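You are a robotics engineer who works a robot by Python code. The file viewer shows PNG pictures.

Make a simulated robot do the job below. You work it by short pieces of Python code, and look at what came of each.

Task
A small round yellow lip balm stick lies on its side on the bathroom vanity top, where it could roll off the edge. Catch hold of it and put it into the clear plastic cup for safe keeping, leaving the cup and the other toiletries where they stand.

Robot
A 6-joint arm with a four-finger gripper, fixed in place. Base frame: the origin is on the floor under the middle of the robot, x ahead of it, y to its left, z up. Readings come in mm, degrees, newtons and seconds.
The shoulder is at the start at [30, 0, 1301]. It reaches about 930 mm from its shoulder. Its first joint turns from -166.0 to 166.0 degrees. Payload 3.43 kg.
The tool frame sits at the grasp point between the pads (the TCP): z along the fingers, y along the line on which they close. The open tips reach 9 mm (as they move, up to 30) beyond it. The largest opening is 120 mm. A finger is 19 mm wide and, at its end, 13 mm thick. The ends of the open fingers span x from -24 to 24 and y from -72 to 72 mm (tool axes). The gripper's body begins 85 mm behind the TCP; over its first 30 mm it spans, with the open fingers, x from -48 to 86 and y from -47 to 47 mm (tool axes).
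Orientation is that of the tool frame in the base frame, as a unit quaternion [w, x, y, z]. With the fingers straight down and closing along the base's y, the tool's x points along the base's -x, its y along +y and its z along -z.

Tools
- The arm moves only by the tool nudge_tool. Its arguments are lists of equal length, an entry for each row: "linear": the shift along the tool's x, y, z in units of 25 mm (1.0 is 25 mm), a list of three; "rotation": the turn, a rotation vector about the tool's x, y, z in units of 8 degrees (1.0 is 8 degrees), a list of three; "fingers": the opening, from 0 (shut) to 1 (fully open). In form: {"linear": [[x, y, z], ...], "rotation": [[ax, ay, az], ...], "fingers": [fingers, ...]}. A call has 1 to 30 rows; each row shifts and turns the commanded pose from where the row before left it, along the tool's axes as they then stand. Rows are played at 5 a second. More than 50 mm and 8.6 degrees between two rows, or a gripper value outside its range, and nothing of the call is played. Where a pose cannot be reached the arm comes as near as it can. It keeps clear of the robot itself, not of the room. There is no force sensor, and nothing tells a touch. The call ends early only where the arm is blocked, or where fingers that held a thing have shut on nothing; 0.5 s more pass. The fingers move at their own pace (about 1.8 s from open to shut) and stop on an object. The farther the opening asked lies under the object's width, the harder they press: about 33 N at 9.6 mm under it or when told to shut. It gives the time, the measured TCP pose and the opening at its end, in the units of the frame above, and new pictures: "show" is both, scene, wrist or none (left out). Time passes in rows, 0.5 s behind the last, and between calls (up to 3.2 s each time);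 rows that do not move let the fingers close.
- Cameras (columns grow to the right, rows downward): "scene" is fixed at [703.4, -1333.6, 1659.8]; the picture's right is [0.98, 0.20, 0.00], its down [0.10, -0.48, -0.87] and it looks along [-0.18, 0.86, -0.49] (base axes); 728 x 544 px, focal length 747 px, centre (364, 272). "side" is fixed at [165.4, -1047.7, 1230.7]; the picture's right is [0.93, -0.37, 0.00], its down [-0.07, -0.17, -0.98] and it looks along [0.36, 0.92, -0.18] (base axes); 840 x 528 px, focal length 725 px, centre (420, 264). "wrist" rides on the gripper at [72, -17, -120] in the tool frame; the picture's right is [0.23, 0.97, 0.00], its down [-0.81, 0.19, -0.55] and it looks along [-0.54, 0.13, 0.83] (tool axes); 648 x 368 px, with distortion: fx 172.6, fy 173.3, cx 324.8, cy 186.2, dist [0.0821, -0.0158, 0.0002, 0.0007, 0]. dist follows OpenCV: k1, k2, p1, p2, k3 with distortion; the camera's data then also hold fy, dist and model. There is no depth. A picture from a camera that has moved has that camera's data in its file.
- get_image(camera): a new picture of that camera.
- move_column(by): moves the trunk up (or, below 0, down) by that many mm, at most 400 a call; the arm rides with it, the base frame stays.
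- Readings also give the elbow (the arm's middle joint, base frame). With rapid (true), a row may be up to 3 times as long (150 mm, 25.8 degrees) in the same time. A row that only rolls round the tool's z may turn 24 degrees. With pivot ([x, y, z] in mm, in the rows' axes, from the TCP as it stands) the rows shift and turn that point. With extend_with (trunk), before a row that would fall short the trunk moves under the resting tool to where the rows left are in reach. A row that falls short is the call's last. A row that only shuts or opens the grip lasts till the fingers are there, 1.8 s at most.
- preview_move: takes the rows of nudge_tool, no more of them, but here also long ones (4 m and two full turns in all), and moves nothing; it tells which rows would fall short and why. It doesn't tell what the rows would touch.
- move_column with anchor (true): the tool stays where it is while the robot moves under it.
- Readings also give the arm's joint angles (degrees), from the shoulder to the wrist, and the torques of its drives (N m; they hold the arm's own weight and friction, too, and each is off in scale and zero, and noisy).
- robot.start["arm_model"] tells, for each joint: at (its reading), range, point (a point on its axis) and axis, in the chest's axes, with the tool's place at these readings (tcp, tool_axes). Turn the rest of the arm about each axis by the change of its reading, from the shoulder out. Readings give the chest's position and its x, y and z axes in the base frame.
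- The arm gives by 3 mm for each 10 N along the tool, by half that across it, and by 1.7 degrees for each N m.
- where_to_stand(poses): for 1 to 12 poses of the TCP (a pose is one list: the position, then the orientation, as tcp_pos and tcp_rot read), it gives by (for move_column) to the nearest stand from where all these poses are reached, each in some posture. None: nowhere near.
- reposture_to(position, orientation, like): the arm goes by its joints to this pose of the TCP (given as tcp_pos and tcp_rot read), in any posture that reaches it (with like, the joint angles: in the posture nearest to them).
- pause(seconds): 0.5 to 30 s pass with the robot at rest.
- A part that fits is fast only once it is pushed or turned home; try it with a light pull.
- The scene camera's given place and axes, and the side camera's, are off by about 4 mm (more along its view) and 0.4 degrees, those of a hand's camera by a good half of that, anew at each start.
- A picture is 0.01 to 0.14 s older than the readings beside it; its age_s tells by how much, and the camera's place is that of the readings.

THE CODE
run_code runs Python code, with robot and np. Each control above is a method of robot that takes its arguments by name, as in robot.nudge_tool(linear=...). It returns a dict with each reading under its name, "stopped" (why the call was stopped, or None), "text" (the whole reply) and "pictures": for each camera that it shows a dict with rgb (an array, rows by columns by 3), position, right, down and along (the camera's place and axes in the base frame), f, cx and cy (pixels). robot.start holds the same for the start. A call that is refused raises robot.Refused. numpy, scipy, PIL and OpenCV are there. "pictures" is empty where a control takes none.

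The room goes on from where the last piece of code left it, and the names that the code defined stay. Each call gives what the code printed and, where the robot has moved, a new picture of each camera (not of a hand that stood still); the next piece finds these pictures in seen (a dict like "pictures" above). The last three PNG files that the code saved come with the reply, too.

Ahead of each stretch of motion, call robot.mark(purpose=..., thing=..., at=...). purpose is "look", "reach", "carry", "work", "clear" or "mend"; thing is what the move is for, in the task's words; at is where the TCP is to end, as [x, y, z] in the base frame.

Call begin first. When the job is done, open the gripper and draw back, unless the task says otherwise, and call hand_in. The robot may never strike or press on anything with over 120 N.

Request:
begin()

```text
The code runs in /workdir/runs/start0.
clock: 0.0
tcp_pos: [187.8, -447.1, 1204.7]
tcp_rot: [0.0, -0.001, 1.0, 0.001]
gripper_width: 119.8
joint angles: [70.6, 25.2, 0.0, 99.1, 0.0, 55.8, -70.5]
joint torques: [0.37, -18.35, -0.09, -9.62, 0.23, -0.6, 0.26]
elbow: [88.3, -175.4, 1602.8]
trunk travel left (down, up): [-212.0, 228.0]
chest position: [-0.5, -0.1, 1301.1]
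chest axes: [[1.0, -0.0004, 0.0], [0.0004, 1.0, 0.0], [0.0, 0.0, 1.0]]
at 0 s; pictures: scene, wrist, side
```

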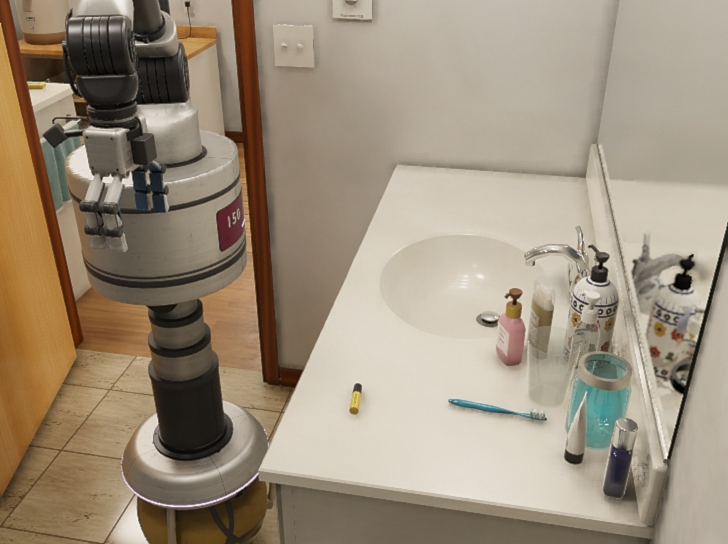

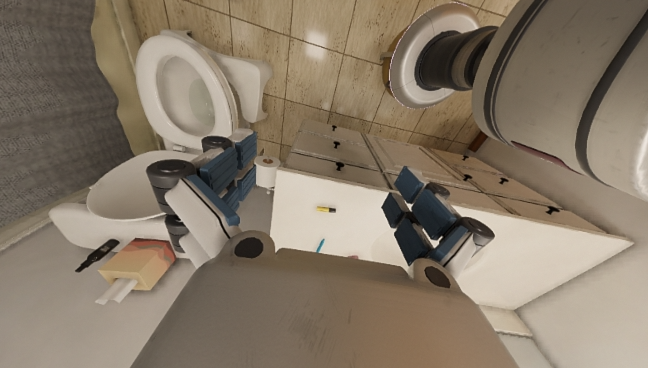

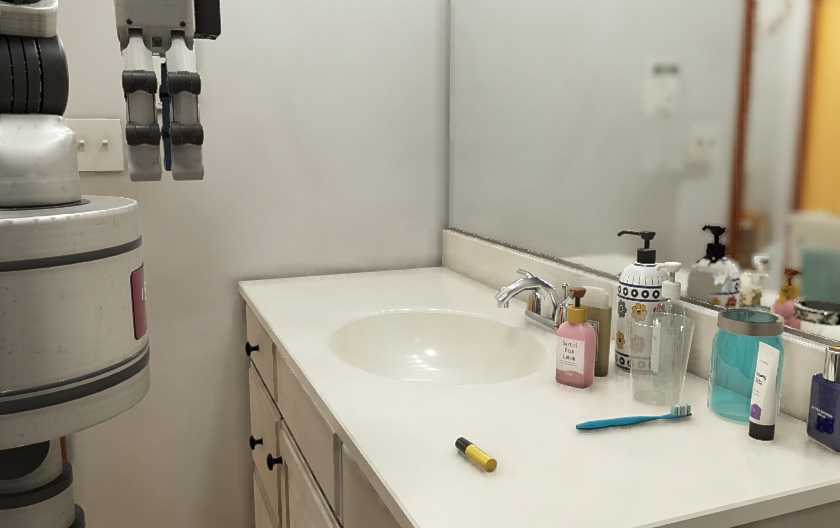

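```python
from PIL import Image
S=robot.start
print(S.keys()); print(S['arm_model'])
P=S['pictures']
for k,v in P.items(): print(k,{a:b for a,b in v.items() if a!='rgb'})
def crop(p,box,s,name):
    im=Image.fromarray(np.asarray(p['rgb']).astype(np.uint8)).crop(box)
    im.resize((im.width*s,im.height*s),Image.BICUBIC).save(name)
crop(P['scene'],(480,230,680,510),4,'a.png')
crop(P['side'],(540,210,840,460),4,'b.png')
crop(P['side'],(440,420,520,490),10,'c.png')
```

```text
dict_keys(['stopped', 'text', 'clock', 'tcp_pos', 'tcp_rot', 'gripper_width', 'joint angles', 'joint torques', 'elbow', 'trunk travel left (down, up)', 'chest position', 'chest axes', 'pictures', 'arm_model'])
{'at': [70.57, 25.16, 0.0, 99.06, 0.0, 55.78, -70.55], 'range': [[-164.0, 164.0], [-84.0, 118.0], [0.0, 0.0], [2.0, 147.0], [-164.0, 164.0], [-115.0, 115.0], [-172.0, 172.0]], 'point': [[30.0, 0.0, -163.8], [30.0, 0.0, 0.0], [45.0, -42.5, 96.0], [91.2, -173.4, 304.3], [126.8, -274.4, 276.2], [187.9, -447.5, 151.4], [187.9, -447.5, 81.4]], 'axis': [[0.0, 0.0, -1.0], [0.943, 0.3327, 0.0], [0.0, 0.0, 0.0], [0.943, 0.3327, 0.0], [0.2751, -0.7798, -0.5623], [0.943, 0.3327, 0.0], [0.0, 0.0, -1.0]], 'slides': [False, False, False, False, False, False, False], 'tcp': [187.9, -447.5, -96.6], 'tool_axes': [[-1.0, 0.0004, 0.0], [0.0004, 1.0, 0.0], [0.0, 0.0, -1.0]]}
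scene {'position': array([  703.4, -1333.6,  1659.8]), 'right': array([0.9796, 0.2011, 0.    ]), 'down': array([ 0.0976, -0.4752, -0.8744]), 'along': array([-0.1759,  0.8566, -0.4852]), 'f': 747.3, 'cx': 364.0, 'cy': 272.0, 'age_s': 0.066}
wrist {'position': array([ 116.2, -466.5, 1324.4]), 'right': array([-2.306e-01,  9.730e-01,  9.000e-04]), 'down': array([0.8104, 0.1916, 0.5536]), 'along': array([ 0.5385,  0.1283, -0.8327]), 'f': 172.6, 'cx': 324.8, 'cy': 186.2, 'fy': 173.3, 'dist': array([ 0.0821, -0.0158,  0.0002,  0.0007,  0.    ]), 'model': 'radial', 'age_s': 0.034}
side {'position': array([  165.4, -1047.7,  1230.7]), 'right': array([ 0.9305, -0.3664,  0.    ]), 'down': array([-0.0658, -0.1671, -0.9837]), 'along': array([ 0.3604,  0.9153, -0.1796]), 'f': 725.3, 'cx': 420.0, 'cy': 264.0, 'age_s': 0.059}
at 0 s; pictures: a.png, b.png, c.png
```

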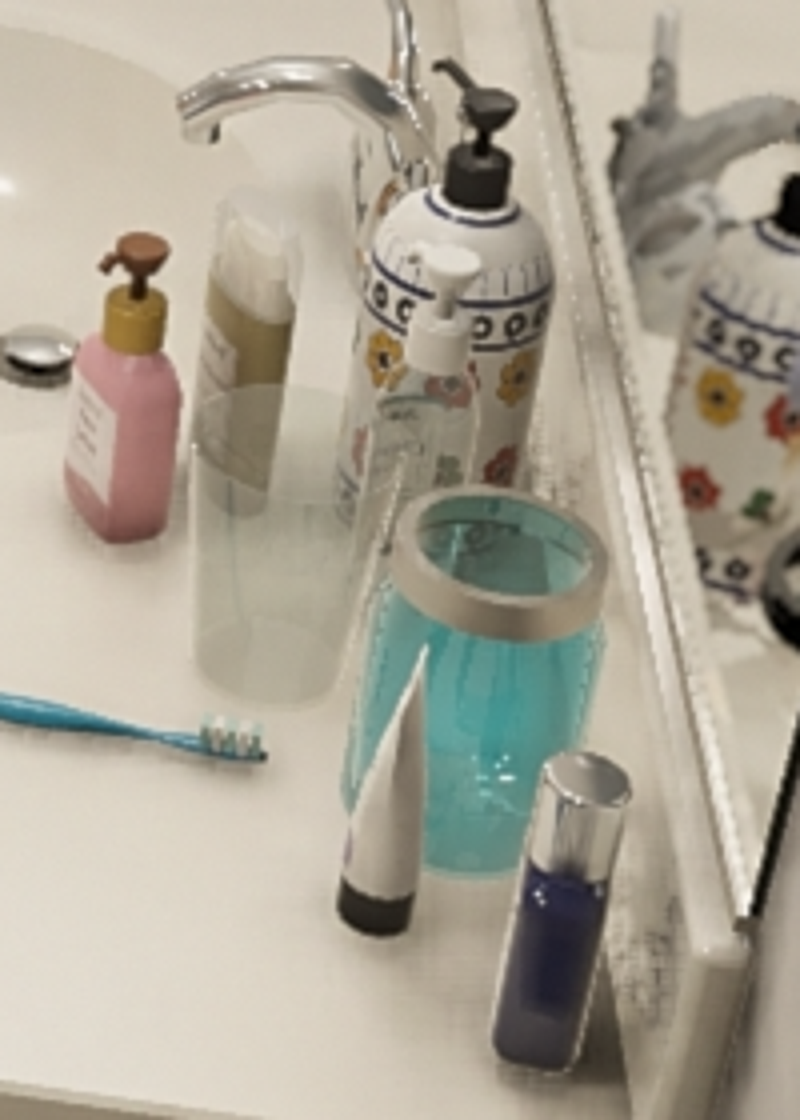

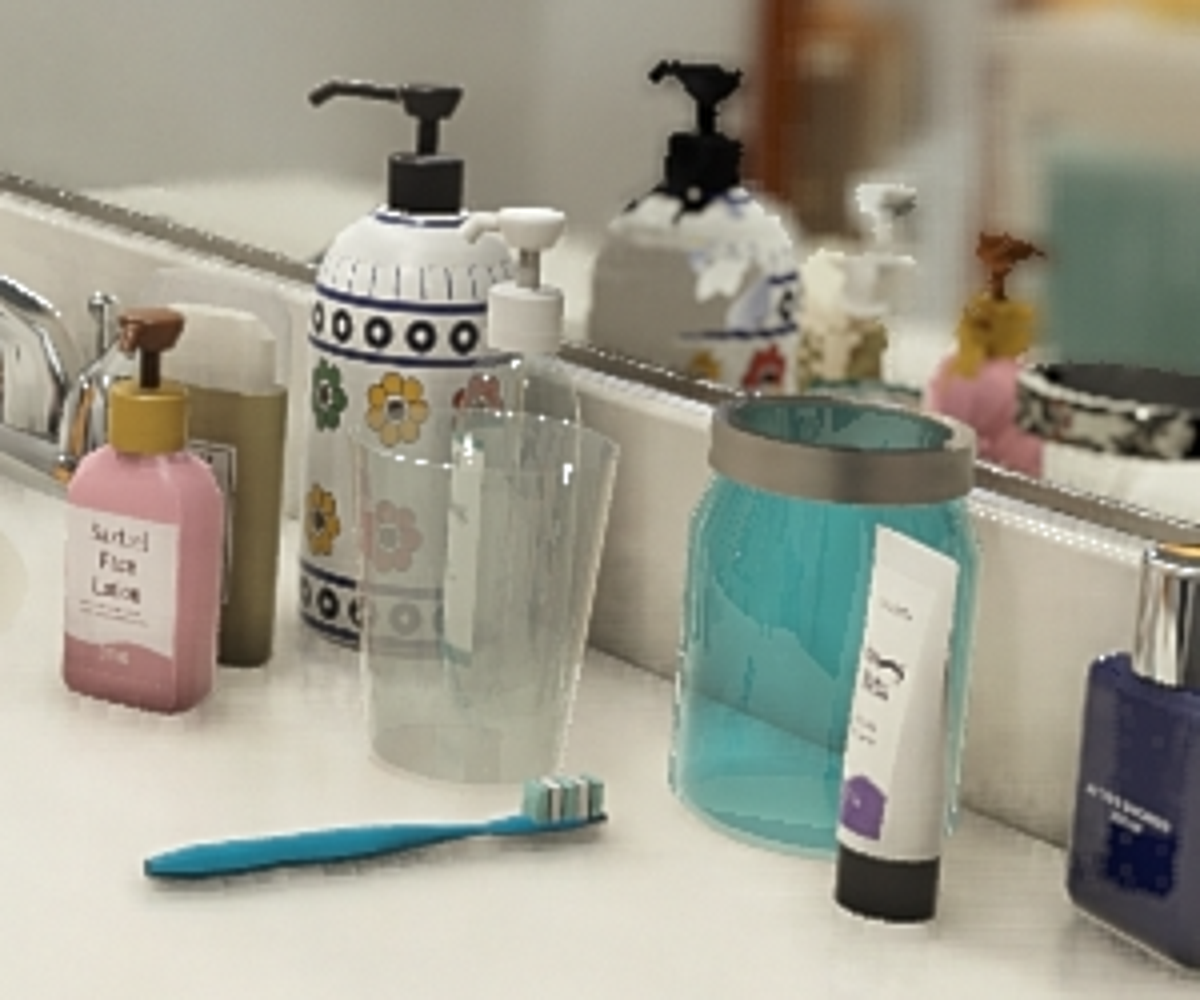

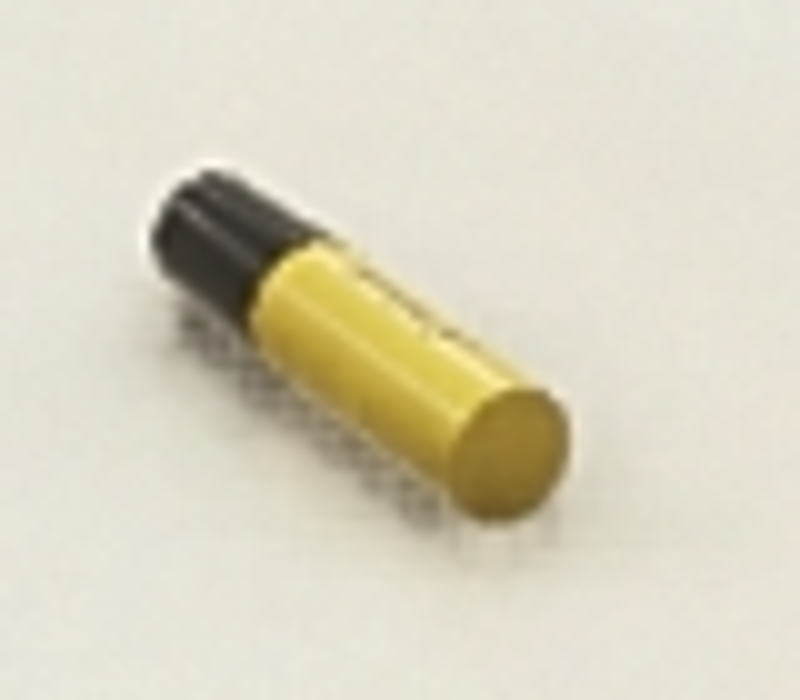

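```python
crop(P['scene'],(330,370,380,425),14,'a.png')
def cropc(p,box,s,name,lo=90,hi=230):
    a=np.asarray(p['rgb']).astype(float)
    a=np.clip((a-lo)/(hi-lo)*255,0,255)
    im=Image.fromarray(a.astype(np.uint8)).crop(box)
    im.resize((im.width*s,im.height*s),Image.BICUBIC).save(name)
cropc(P['scene'],(515,310,605,420),9,'b.png')
crop(P['wrist'],(260,150,420,270),6,'c.png')
```

```text
at 0 s; pictures: a.png, b.png, c.png
```

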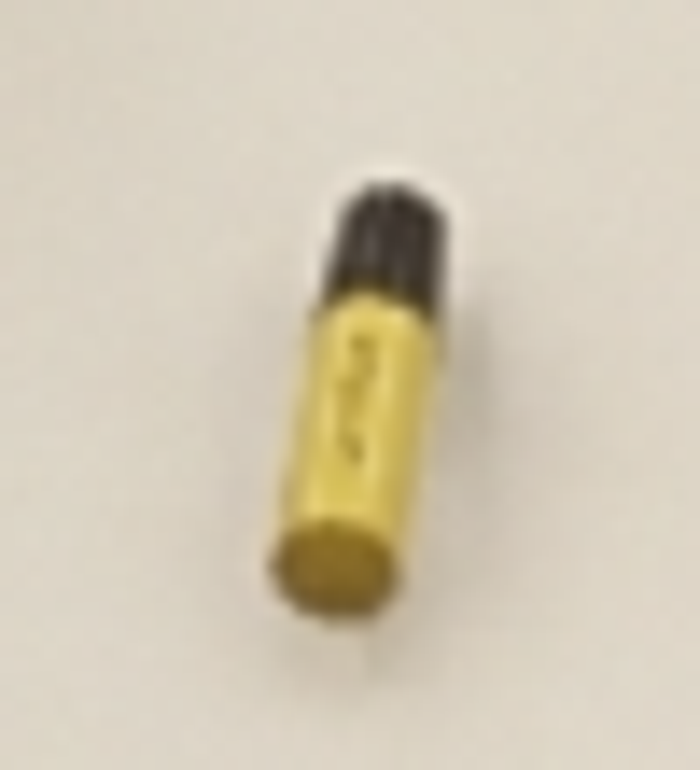

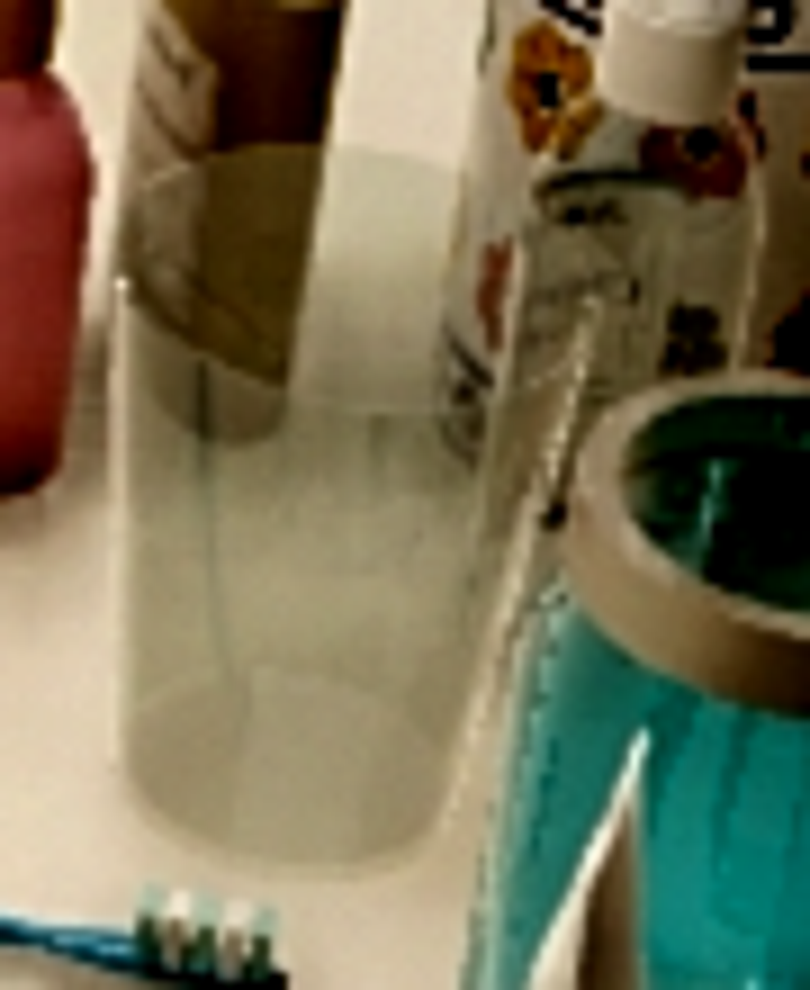

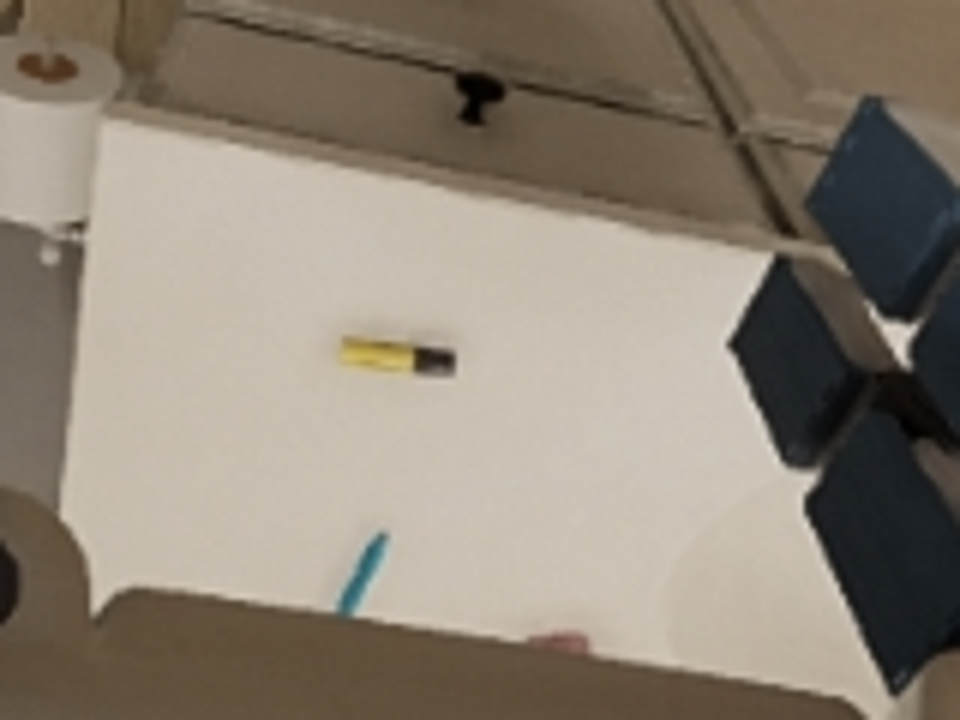

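```python
import cv2
from scipy.spatial.transform import Rotation as Rot
np.set_printoptions(precision=1,suppress=True)
def ray(p,u,v):
    if 'dist' in p:
        K=np.array([[p['f'],0,p['cx']],[0,p['fy'],p['cy']],[0,0,1]])
        x,y=cv2.undistortPointsIter(np.array([[[u,v]]],float),K,np.array(p['dist']),None,None,(3,100,1e-9))[0,0]
    else: x,y=(u-p['cx'])/p['f'],(v-p['cy'])/p['f']
    d=x*p['right']+y*p['down']+p['along']
    return np.array(p['position'],float),d/np.linalg.norm(d)
def proj(p,X):
    X=np.atleast_2d(X)-p['position']
    c=np.stack([X@p['right'],X@p['down'],X@p['along']],1)
    if 'dist' in p:
        K=np.array([[p['f'],0,p['cx']],[0,p['fy'],p['cy']],[0,0,1]])
        return cv2.projectPoints(c,np.zeros(3),np.zeros(3),K,np.array(p['dist']))[0][:,0]
    return c[:,:2]/c[:,2:]*p['f']+[p['cx'],p['cy']]
def tri(*rs):
    A=sum(np.eye(3)-np.outer(d,d) for o,d in rs); b=sum((np.eye(3)-np.outer(d,d))@o for o,d in rs)
    X=np.linalg.solve(A,b)
    return X,np.array([np.linalg.norm(np.cross(X-o,d)) for o,d in rs])
def onz(r,z): o,d=r; return o+d*(z-o[2])/d[2]
sc,sd,wr=P['scene'],P['side'],P['wrist']
r1=ray(sc,330+336/14,370+568/14); r2=ray(sd,440+51.0,420+45.4); r3=ray(wr,260+341/6,150+351/6)
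print('yellow end',tri(r1,r2),tri(r1,r2,r3))
r1=ray(sc,330+393/14,370+228/14); r2=ray(sd,440+20.0,420+22.6); r3=ray(wr,260+456/6,150+363/6)
print('black end',tri(r1,r2),tri(r1,r2,r3))
def A_(u,v): return ray(sc,480+u/4,230+v/4)
def B_(u,v): return ray(sd,540+u/4,210+v/4)
print('cup rim',tri(ray(sc,515+358/9,310+280/9),B_(485,440)))
print('cup bottom',tri(ray(sc,515+285/9,310+772/9),B_(465,752)))
print('white pump',tri(A_(452,255),B_(532,213)))
print('black pump',tri(A_(492,98),B_(433,90)))
print('black nozzle',tri(A_(437,66),B_(314,98)))
print('brown pump',tri(A_(143,243),B_(152,315)))
print('jar rim',tri(A_(503,545),B_(843,422)))
print('brush tip',tri(A_(268,756),B_(607,819)))
print('brush end',tri(ray(sc,448,401),B_(145,868),ray(wr,260+384/6,150+534/6)))
print('tube base',tri(A_(374,915),B_(886,903)))
print('corner far',tri(ray(sc,397,165),ray(sd,238,282),ray(wr,634,242)))
print('corner near',tri(ray(sc,259,470),ray(wr,260+105/6,150+118/6)))
```

```text
yellow end (array([ 497.3, -411.7,  883. ]), array([2., 2.])) (array([ 498.1, -405.2,  879.2]), array([3.5, 2.7, 1.9]))
black end (array([ 490.5, -348.6,  883.1]), array([2.2, 2.2])) (array([ 491.4, -340.4,  878.9]), array([4.2, 2.8, 2.4]))
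cup rim (array([ 802.3, -301.3,  985. ]), array([1.4, 1.4]))
cup bottom (array([ 802.1, -301.7,  876.2]), array([2.1, 2.1]))
white pump (array([ 855. , -254.9, 1050.9]), array([0.1, 0.1]))
black pump (array([ 870.9, -179.2, 1083.8]), array([0.4, 0.4]))
black nozzle (array([ 852.3, -134.3, 1075.2]), array([0.4, 0.4]))
brown pump (array([ 735.7, -204.5, 1013.6]), array([0.5, 0.5]))
jar rim (array([ 872.1, -381.8, 1003.7]), array([1.4, 1.4]))
brush tip (array([ 802.2, -367.4,  878.7]), array([0.4, 0.4]))
brush end (array([ 644. , -346.2,  876.4]), array([3.7, 2.6, 2. ]))
tube base (array([ 840.7, -443. ,  873.6]), array([2.2, 2.2]))
corner far (array([383.9, 703.6, 875.2]), array([1. , 0.7, 1.6]))
corner near (array([ 386. , -549.4,  863.1]), array([3.8, 3.8]))
at 0 s; pictures: none, as the robot has not moved
```

```python
crop(P['side'],(95,0,245,200),5,'a.png')
crop(P['scene'],(35,100,195,270),6,'b.png')
crop(P['wrist'],(130,110,510,310),3,'c.png')
```

```text
at 0 s; pictures: a.png, b.png, c.png
```

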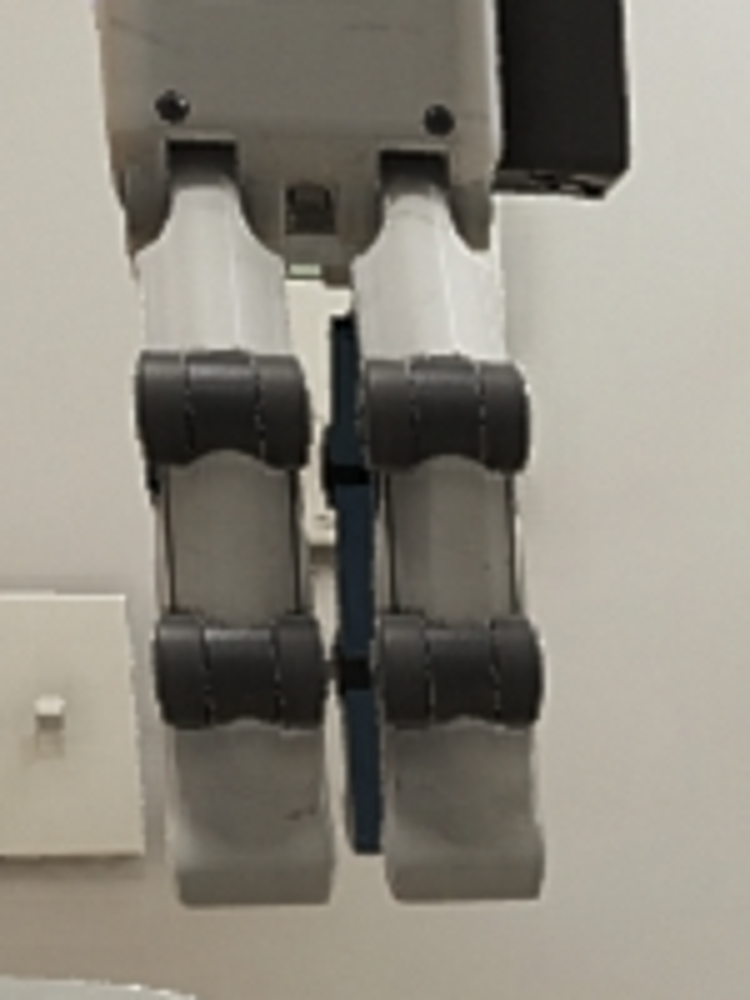

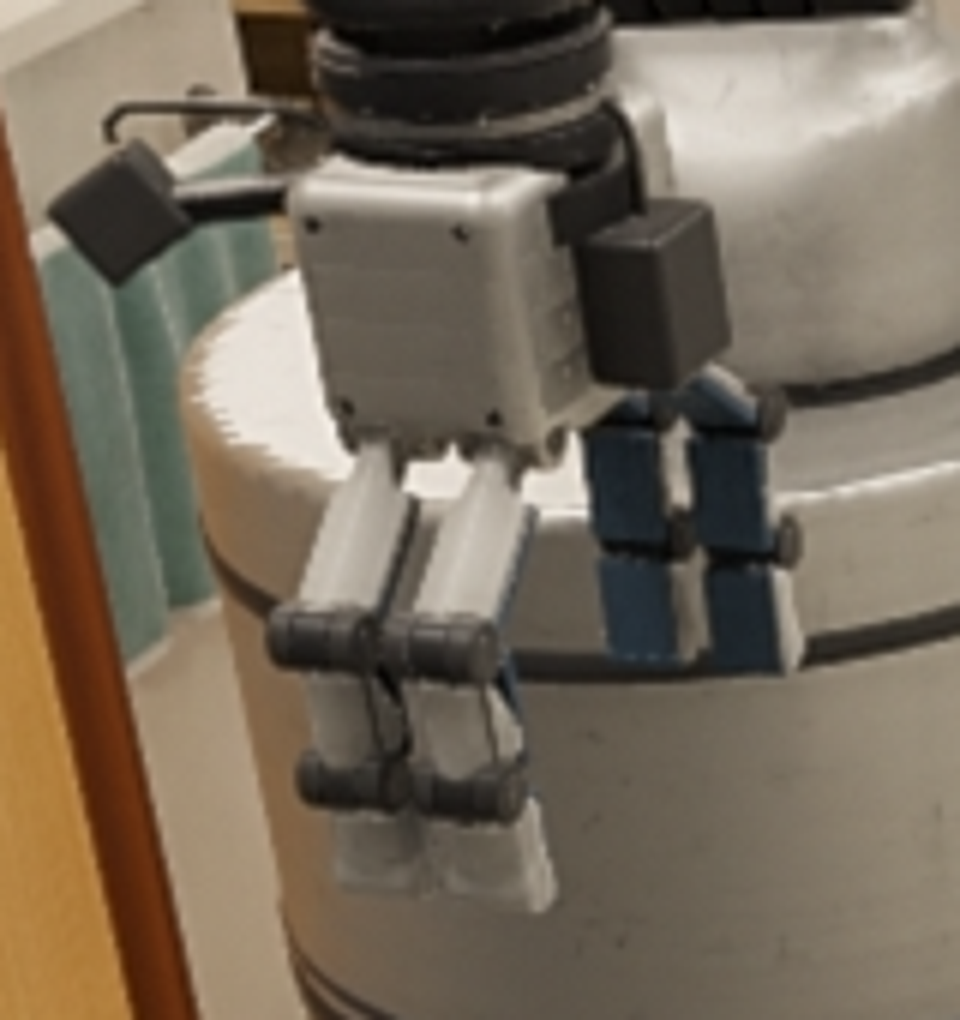

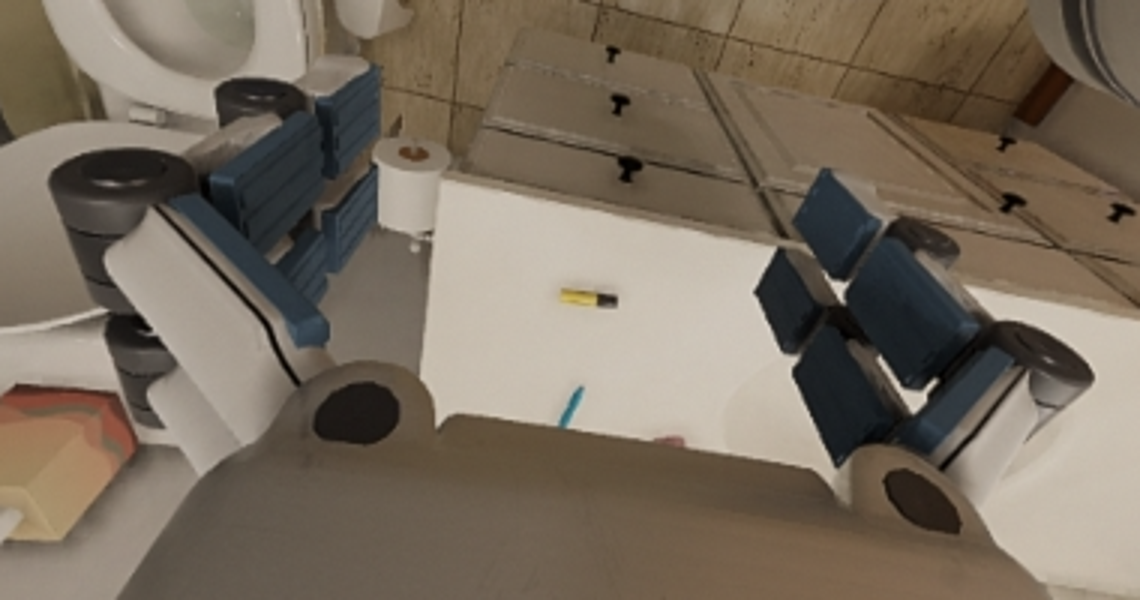

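```python
def q2R(q): return Rot.from_quat([q[1],q[2],q[3],q[0]])
def R2q(R): x,y,z,w=R.as_quat(); return [float(w),float(x),float(y),float(z)]
Rdown=Rot.from_matrix(np.diag([-1.,1,-1]))
def ori(yaw,tilt=0): return Rot.from_euler('z',yaw,degrees=True)*Rot.from_euler('y',-tilt,degrees=True)*Rdown
def rows(p0,R0,poses,fing):
    L=[];Rv=[]
    for p,R in poses:
        L.append((R0.inv().apply(np.array(p)-p0)/25).tolist())
        Rv.append(((R0.inv()*R).as_rotvec(degrees=True)/8).tolist())
        p0,R0=np.array(p),R
    return dict(linear=L,rotation=Rv,fingers=[float(f) for f in fing])
def ss(t): t=np.clip(t,0,1); return t*t*(3-2*t)
def bez(pts,t):
    pts=[np.array(p,float) for p in pts]
    while len(pts)>1: pts=[a*(1-t)+b*t for a,b in zip(pts,pts[1:])]
    return pts[0]
print(ori(-84).as_matrix().round(2).tolist(), ori(0,60).as_matrix().round(2).tolist())
for yaw in (0,5,10,15):
  for tilt in (50,60,70):
    r=robot.where_to_stand(poses=[[497,-398,900]+R2q(ori(-84)),[795,-300,1080]+R2q(ori(yaw,tilt)),[795,-300,1000]+R2q(ori(yaw,tilt))])
    print(yaw,tilt,r['text'])
p0=np.array(S['tcp_pos']);R0=q2R(S['tcp_rot'])
N=16
poses=[(bez([p0,[400,-415,1190],[497,-398,1110],[497,-398,955]],ss((i+1)/N)),ori(-84*ss((i+1)/N))) for i in range(N)]
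m1=rows(p0,R0,poses,[1-(1-0.33)*ss((i+1)/(N-3)) for i in range(N)])
print(np.linalg.norm(m1['linear'],axis=1)*25,np.linalg.norm(m1['rotation'],axis=1)*8)
print(robot.preview_move(**m1)['text'])
```

```text
[[-0.1, 0.99, 0.0], [0.99, 0.1, 0.0], [0.0, 0.0, -1.0]] [[-0.5, 0.0, 0.87], [0.0, 1.0, 0.0], [-0.87, 0.0, -0.5]]
0 50 by: None
0 60 by: -100.0
0 70 by: -100.0
5 50 by: None
5 60 by: -100.0
5 70 by: -100.0
10 50 by: None
10 60 by: None
10 70 by: -100.0
15 50 by: None
15 60 by: None
15 70 by: None
[ 7.2 19.9 29.6 36.2 39.7 40.7 39.9 38.1 36.  34.1 32.3 30.  26.6 21.5
 14.4  5.2] [1.1 2.7 4.1 5.4 6.4 7.1 7.6 7.8 7.8 7.6 7.1 6.4 5.4 4.1 2.7 0.9]
every row is in reach
at 0 s; pictures: scene, wrist, side
```

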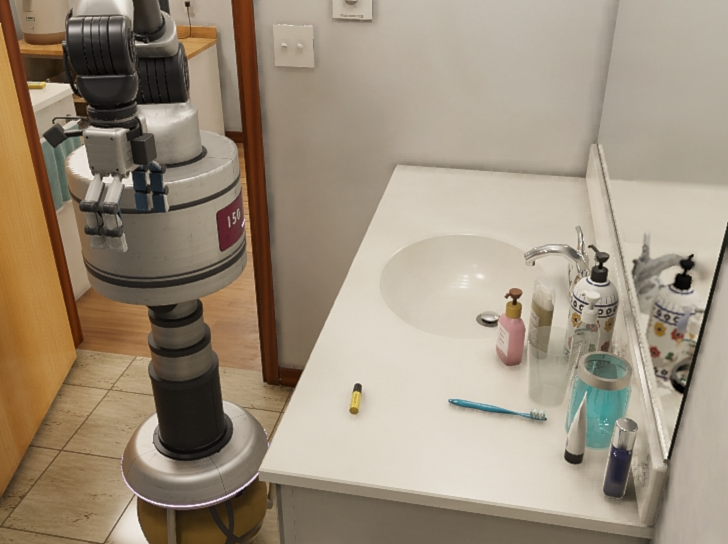

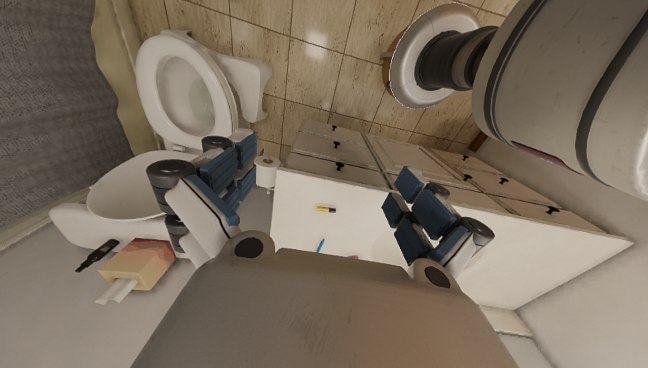

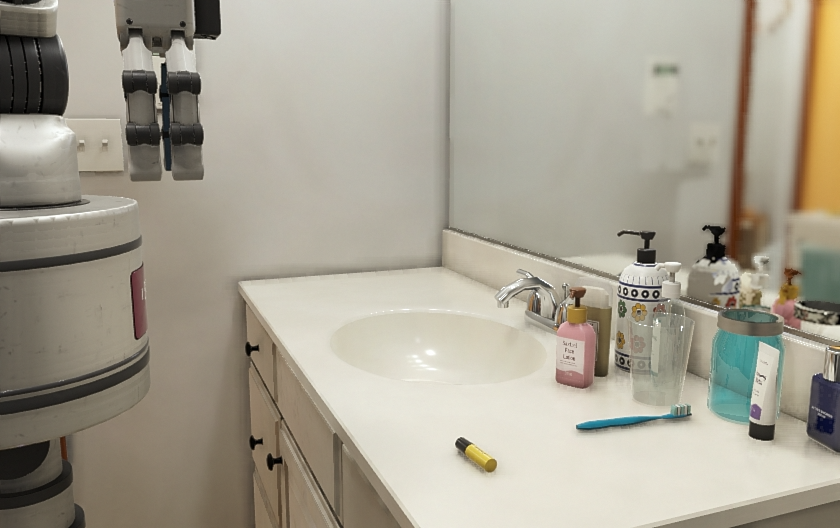

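```python
for yaw,tilt in ((0,55),(0,60),(5,60),(10,60),(5,65),(10,65)):
    ps=[([497,-398,955],ori(-84)),([497,-398,900],ori(-84)),([497,-398,980],ori(-84)),([700,-310,1080],ori(yaw,tilt)),([795,-300,1080],ori(yaw,tilt)),([795,-300,1000],ori(yaw,tilt))]
    print(yaw,tilt,robot.preview_move(**rows(p0,R0,ps,[0.3]*6))['text'])
```

```text
0 55 every row is in reach
0 60 every row is in reach
5 60 every row is in reach
10 60 every row is in reach
5 65 every row is in reach
10 65 every row is in reach
at 0 s; pictures: scene, wrist, side
```

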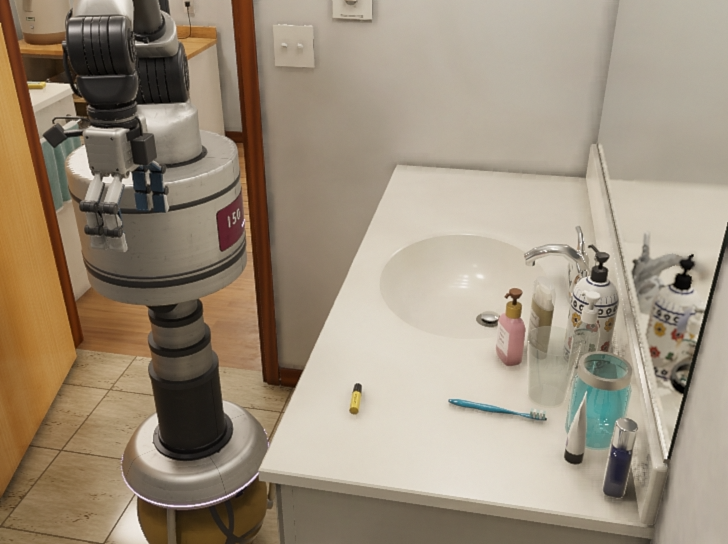

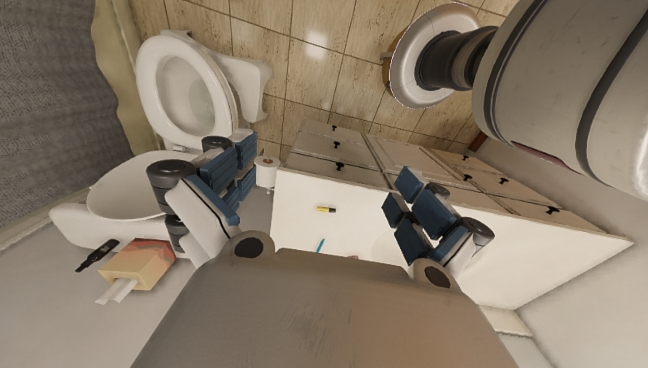

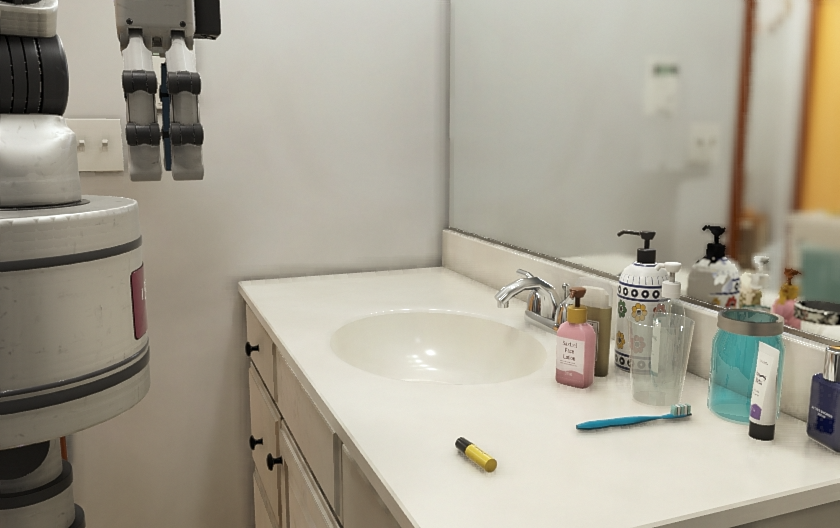

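```python
robot.mark(purpose="reach",thing="yellow lip balm stick",at=[497,-398,955])
r=robot.nudge_tool(**m1)
cp,cR=poses[-1]
print(r['text'])
```

```text
clock: 3.6
tcp_pos: [497.4, -401.2, 953.0]
tcp_rot: [0.001, 0.67, 0.742, -0.003]
gripper_width: 40.7
joint angles: [40.5, 69.7, 0.0, 61.5, -0.5, 48.7, 44.0]
joint torques: [0.32, -27.42, -0.13, -9.08, 0.3, -0.7, 0.24]
elbow: [291.0, -222.7, 1393.6]
joints allow a turn about the tool's z of: [130.0, -210.0]
trunk travel left (down, up): [-212.0, 228.0]
chest position: [-0.5, -0.3, 1301.1]
chest axes: [[1.0, 0.0, 0.0], [0.0, 1.0, 0.0001], [0.0, -0.0001, 1.0]]
at 4 s; pictures: scene, wrist, side
```

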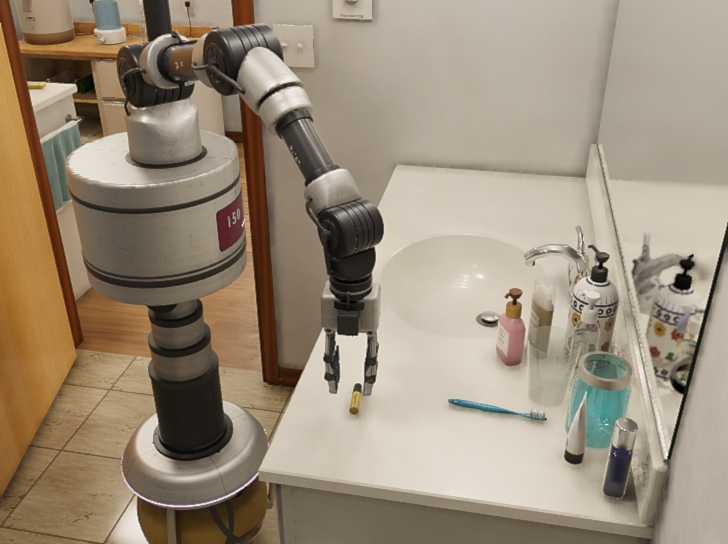

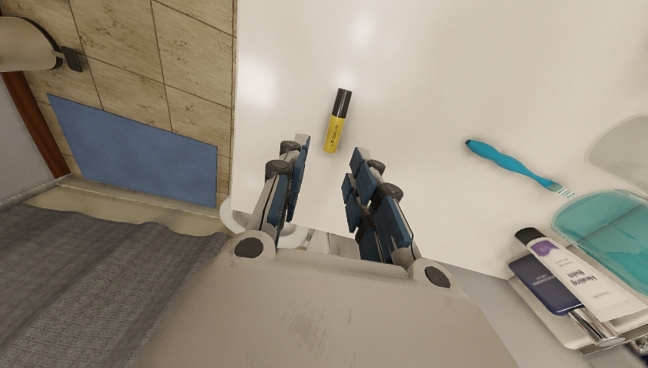

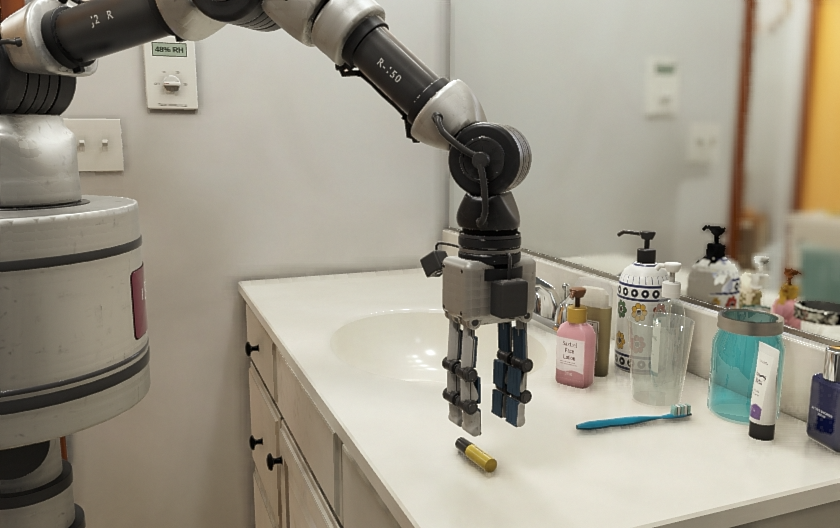

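```python
P1=dict(seen); r1_=r
g=robot.get_image(camera='wrist'); print(g['text'])
print({a:b for a,b in P1['wrist'].items() if a!='rgb'})
crop(P1['wrist'],(275,75,395,205),8,'a.png')
crop(P1['side'],(435,380,545,485),9,'b.png')
crop(P1['scene'],(315,355,395,425),12,'c.png')
```

```text
taken
{'position': array([ 473.5, -331. , 1073.8]), 'right': array([ 0.9,  0.3, -0. ]), 'down': array([ 0.3, -0.8,  0.6]), 'along': array([ 0.2, -0.5, -0.8]), 'f': 172.6, 'cx': 324.8, 'cy': 186.2, 'fy': 173.3, 'dist': array([ 0.1, -0. ,  0. ,  0. ,  0. ]), 'model': 'radial', 'age_s': 0.031}
at 4 s; pictures: a.png, b.png, c.png
```

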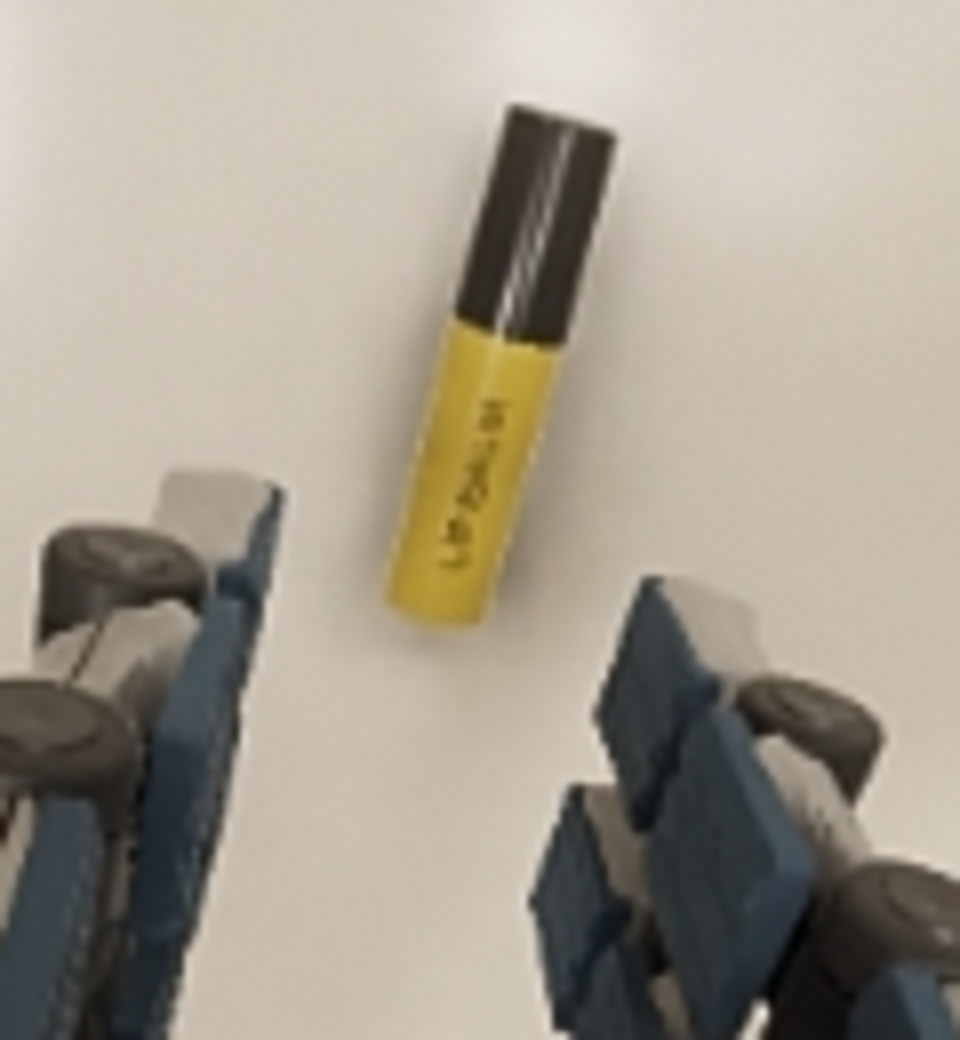

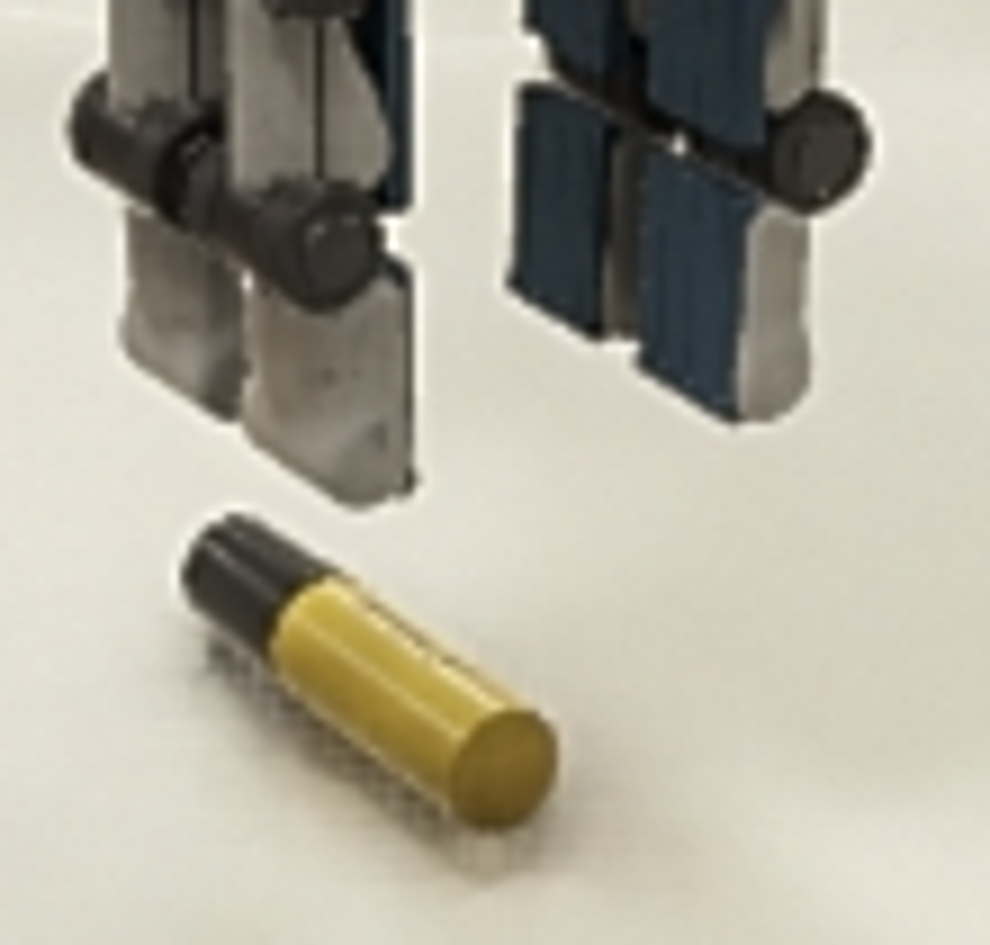

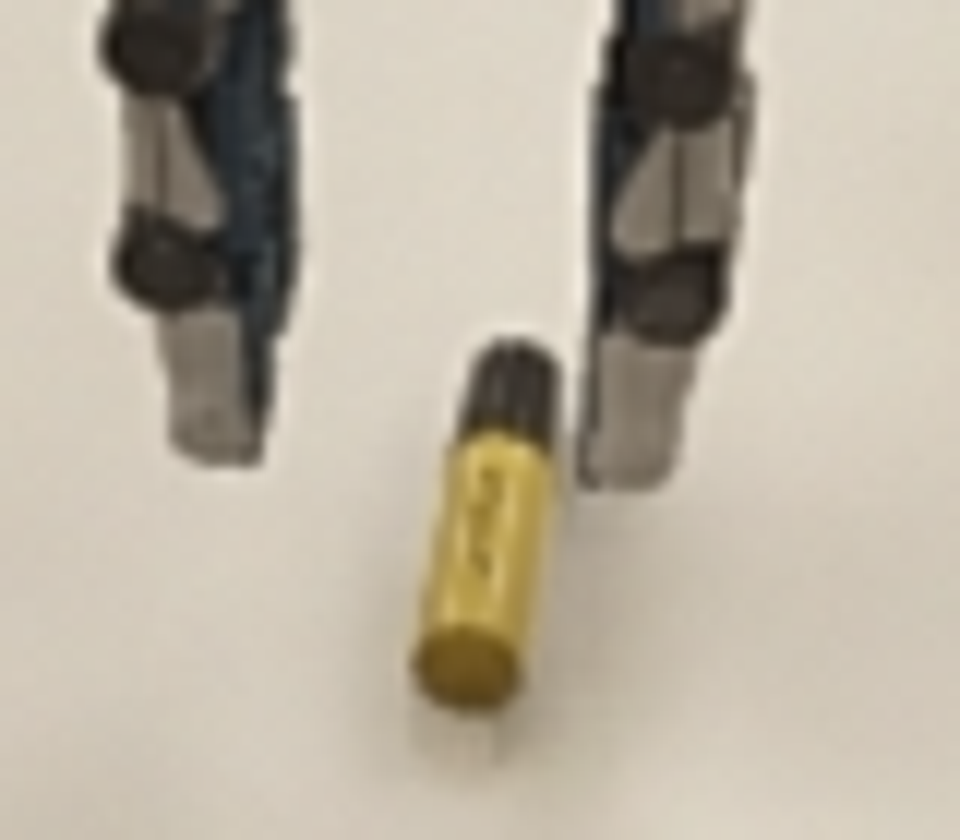

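```python
from scipy.optimize import least_squares
w1=P1['wrist']
T={0:(np.array(S['tcp_pos']),q2R(S['tcp_rot'])),1:(np.array(r1_['tcp_pos']),q2R(r1_['tcp_rot']))}
cams={'sc':(sc,0),'sd':(sd,1),'w0':(wr,2),'w1':(w1,2)}
def adj(p,e):
    M=np.stack([p['right'],p['down'],p['along']],1); M2=M@Rot.from_rotvec(e[3:],degrees=True).as_matrix()
    q=dict(p); q['position']=p['position']+M@e[:3]; q['right'],q['down'],q['along']=M2.T; return q
W1=lambda u,v:('w1',275+u/8,75+v/8); D1=lambda u,v:('sd',435+u/9,380+v/9); C1=lambda u,v:('sc',315+u/12,355+v/12)
W0=lambda u,v:('w0',260+u/6,150+v/6); A0=lambda u,v:('sc',480+u/4,230+v/4); B0=lambda u,v:('sd',540+u/4,210+v/4)
tips=[(1,24,1,D1(507,284)),(1,5,1,D1(597,340)),(1,-5,1,D1(637,362)),(1,-24,1,D1(733,422)),(1,-24,-1,D1(417,489)),
(1,-24,1,C1(580,488)),(1,-24,-1,C1(261,464)),(1,24,1,W1(645,577)),(1,5,1,W1(594,716)),(1,-5,1,W1(570,785)),(1,-24,1,W1(529,905)),(1,24,-1,W1(286,490)),
(0,-24,1,('sc',35+785/6,100+673/6)),(0,24,1,W0(866,96)),(0,5,1,W0(806,204)),(0,-5,1,W0(778,254)),(0,-24,1,W0(728,346))]
pts={'yel':[C1(468,666),D1(503,768),W0(341,351),W1(436,611)],
'blk':[('sc',330+393/14,370+228/14),('sd',460,442.6),W0(456,363),W1(563,120)],
'brush':[('sc',448,401),B0(145,868),W0(384,534),('w1',465.5,142)],
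'cornerfar':[('sc',397,165),('sd',238,282),('w0',634,242)],
'wp':[A0(452,255),B0(532,213)],'bp':[A0(492,98),B0(433,90)],'bn':[A0(437,66),B0(314,98)],'br':[A0(143,243),B0(152,315)],'btip':[A0(268,756),B0(607,819)],
'rim':[('sc',515+358/9,310+280/9),B0(485,440)],'bot':[('sc',515+285/9,310+772/9),B0(465,752)],'jar':[A0(503,545),B0(843,422)]}
def solve():
    names=list(pts)
    X0=[tri(*[ray(cams[c][0],u,v) for c,u,v in pts[n]])[0] for n in names]
    sig=np.array([3,3,5,.3,.3,.3]*2+[2,2,2.5,.25,.25,.2])
    def f(x):
        E=x[:18].reshape(3,6); C={k:adj(p,E[i]) for k,(p,i) in cams.items()}
        res=list(x[:18]/sig); zt=x[18:20]; hw=x[20:22]
        res+=[(zt[0]-9)/0.7,(hw[0]-59.9)/0.7,(hw[1]-20.35)/0.7]
        for k,tx,s,(c,u,v) in tips:
            X=T[k][0]+T[k][1].apply([tx,s*hw[k],zt[k]]); res+=list((proj(C[c],X)[0]-[u,v])/0.6)
        for i,n in enumerate(names):
            for c,u,v in pts[n]: res+=list((proj(C[c],x[22+3*i:25+3*i])[0]-[u,v])/(0.5 if n in('yel','blk') else 1.0))
        return np.array(res)
    s=least_squares(f,np.r_[np.zeros(18),9,26,60,20.3,np.ravel(X0)],loss='soft_l1')
    print('E',s.x[:18].reshape(3,6).round(2).tolist(),'zt,hw',s.x[18:22],'rms',np.sqrt(np.mean(s.fun**2)),np.abs(s.fun).max())
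    return s.x[:18].reshape(3,6),{n:s.x[22+3*i:25+3*i] for i,n in enumerate(names)}
E,X=solve()
for n in X: print(n,X[n])
a=X['blk']-X['yel']; print(np.linalg.norm(a),np.degrees(np.arctan2(a[1],a[0])))
cw=adj(w1,E[2])
z=(X['yel'][2]+X['blk'][2])/2
print('dia',np.linalg.norm(onz(ray(cw,*W1(452,322)[1:]),z)-onz(ray(cw,*W1(566,349)[1:]),z)))
print([T[1][1].inv().apply(X[n]-T[1][0]) for n in('yel','blk')])
```

```text
E [[0.56, -0.15, -0.51, 0.04, 0.26, 0.2], [0.95, 2.37, -3.23, -0.06, -0.0, -0.13], [-1.79, 0.08, -6.75, 0.05, -0.12, -0.1]] zt,hw [ 9.1 28.4 59.6 21.3] rms 0.44380755094225627 2.6983881804915524
yel [ 501.6 -405.5  877.2]
blk [ 495.  -339.7  876.3]
brush [ 648.5 -345.2  873.8]
cornerfar [389.4 744.  861.3]
wp [ 862.4 -249.  1047.2]
bp [ 879.  -172.  1080.1]
bn [ 860.6 -125.8 1071.2]
br [ 742.8 -196.4 1009. ]
btip [ 808.5 -363.6  874. ]
rim [ 809.1 -295.6  980.9]
bot [ 808.9 -296.1  871.2]
jar [ 878.8 -378.  1000.4]
66.16315172760989 95.77464312169427
dia 16.242843507385093
[array([-4.3,  4. , 75.8]), array([61.9,  4.1, 76.4])]
at 4 s; pictures: none, as the robot has not moved
```

```python
Mc=lambda p:np.stack([p['right'],p['down'],p['along']],1)
Rtc=T[0][1].inv()*Rot.from_matrix(Mc(wr)); ptc=T[0][1].inv().apply(wr['position']-T[0][0]); print(ptc)
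def tcp_from(p):
    R=Rot.from_matrix(Mc(p))*Rtc.inv(); return p['position']-R.apply(ptc),R
for p in (w1,g['pictures']['wrist']):
    t=tcp_from(p); print(t[0],np.round(R2q(t[1]),4).tolist())
print(g.keys())
T[1]=tcp_from(w1)
E,X=solve()
for n in X: print(n,X[n])
a=X['blk']-X['yel']; print(np.linalg.norm(a),np.degrees(np.arctan2(a[1],a[0])))
print([T[1][1].inv().apply(X[n]-T[1][0]) for n in('yel','blk')])
```

```text
[  71.6  -19.  -119.7]
[ 499.5 -400.9  954.4] [0.0006, 0.6691, 0.7431, -0.0032]
[ 499.5 -400.9  954.4] [0.0006, 0.6691, 0.7431, -0.0032]
dict_keys(['stopped', 'text', 'taken', 'pictures'])
E [[1.07, -0.71, -3.61, 0.02, 0.32, 0.18], [1.43, 2.59, -3.11, -0.04, 0.08, -0.16], [0.37, -0.11, -5.92, -0.05, -0.25, -0.0]] zt,hw [ 9.1 30.1 60.9 21.1] rms 0.48042056478661277 2.3694156175401178
yel [ 503.4 -405.3  876.9]
blk [ 496.9 -339.6  876. ]
brush [ 650.3 -345.6  873.6]
cornerfar [392.5 742.6 861.6]
wp [ 865.3 -248.4 1047.2]
bp [ 882.  -171.3 1080.3]
bn [ 863.5 -125.  1071.3]
br [ 745.4 -195.8 1008.9]
btip [ 811.2 -363.3  873.6]
rim [ 811.8 -295.2  980.8]
bot [ 811.7 -295.7  870.9]
jar [ 881.6 -377.7 1000.3]
66.0315280362294 95.70985426553843
[array([-4.4,  3.8, 77.5]), array([61.6,  4.1, 78. ])]
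at 4 s; pictures: none, as the robot has not moved
```

```python
T[1]=(np.array(r1_['tcp_pos']),q2R(r1_['tcp_rot'])); E,X=solve()
pa,Ra=T[1]
pg=pa+Ra.apply([-4.0,3.8,51.5]); print(pg)
N=5
poses=[(np.r_[pa[:2]+(pg-pa)[:2]*ss((i+1)/3),pa[2]+(pg-pa)[2]*ss((i+1)/N)],Ra) for i in range(N)]
robot.mark(purpose="reach",thing="yellow lip balm stick",at=pg.round(1).tolist())
r=robot.nudge_tool(**rows(pa,Ra,poses,[0.33,0.30,0.26,0.26,0.26]))
print(r['text'])
```

```text
E [[0.56, -0.15, -0.51, 0.04, 0.26, 0.2], [0.95, 2.37, -3.23, -0.06, -0.0, -0.13], [-1.79, 0.08, -6.75, 0.05, -0.12, -0.1]] zt,hw [ 9.1 28.4 59.6 21.3] rms 0.44380755094225627 2.6983881804915524
[ 501.5 -405.1  901.5]
clock: 5.0
tcp_pos: [503.1, -404.4, 903.0]
tcp_rot: [0.001, 0.67, 0.743, 0.001]
gripper_width: 31.3
joint angles: [40.5, 77.5, 0.0, 54.4, 0.0, 48.0, 43.6]
joint torques: [0.45, -27.29, -0.22, -8.98, 0.23, -0.68, 0.31]
elbow: [297.6, -229.7, 1339.6]
joints allow a turn about the tool's z of: [120.0, -210.0]
trunk travel left (down, up): [-212.0, 228.0]
chest position: [-0.3, -0.0, 1301.1]
chest axes: [[1.0, 0.0, -0.0001], [0.0, 1.0, -0.0001], [0.0001, 0.0001, 1.0]]
at 5 s; pictures: scene, wrist, side
```

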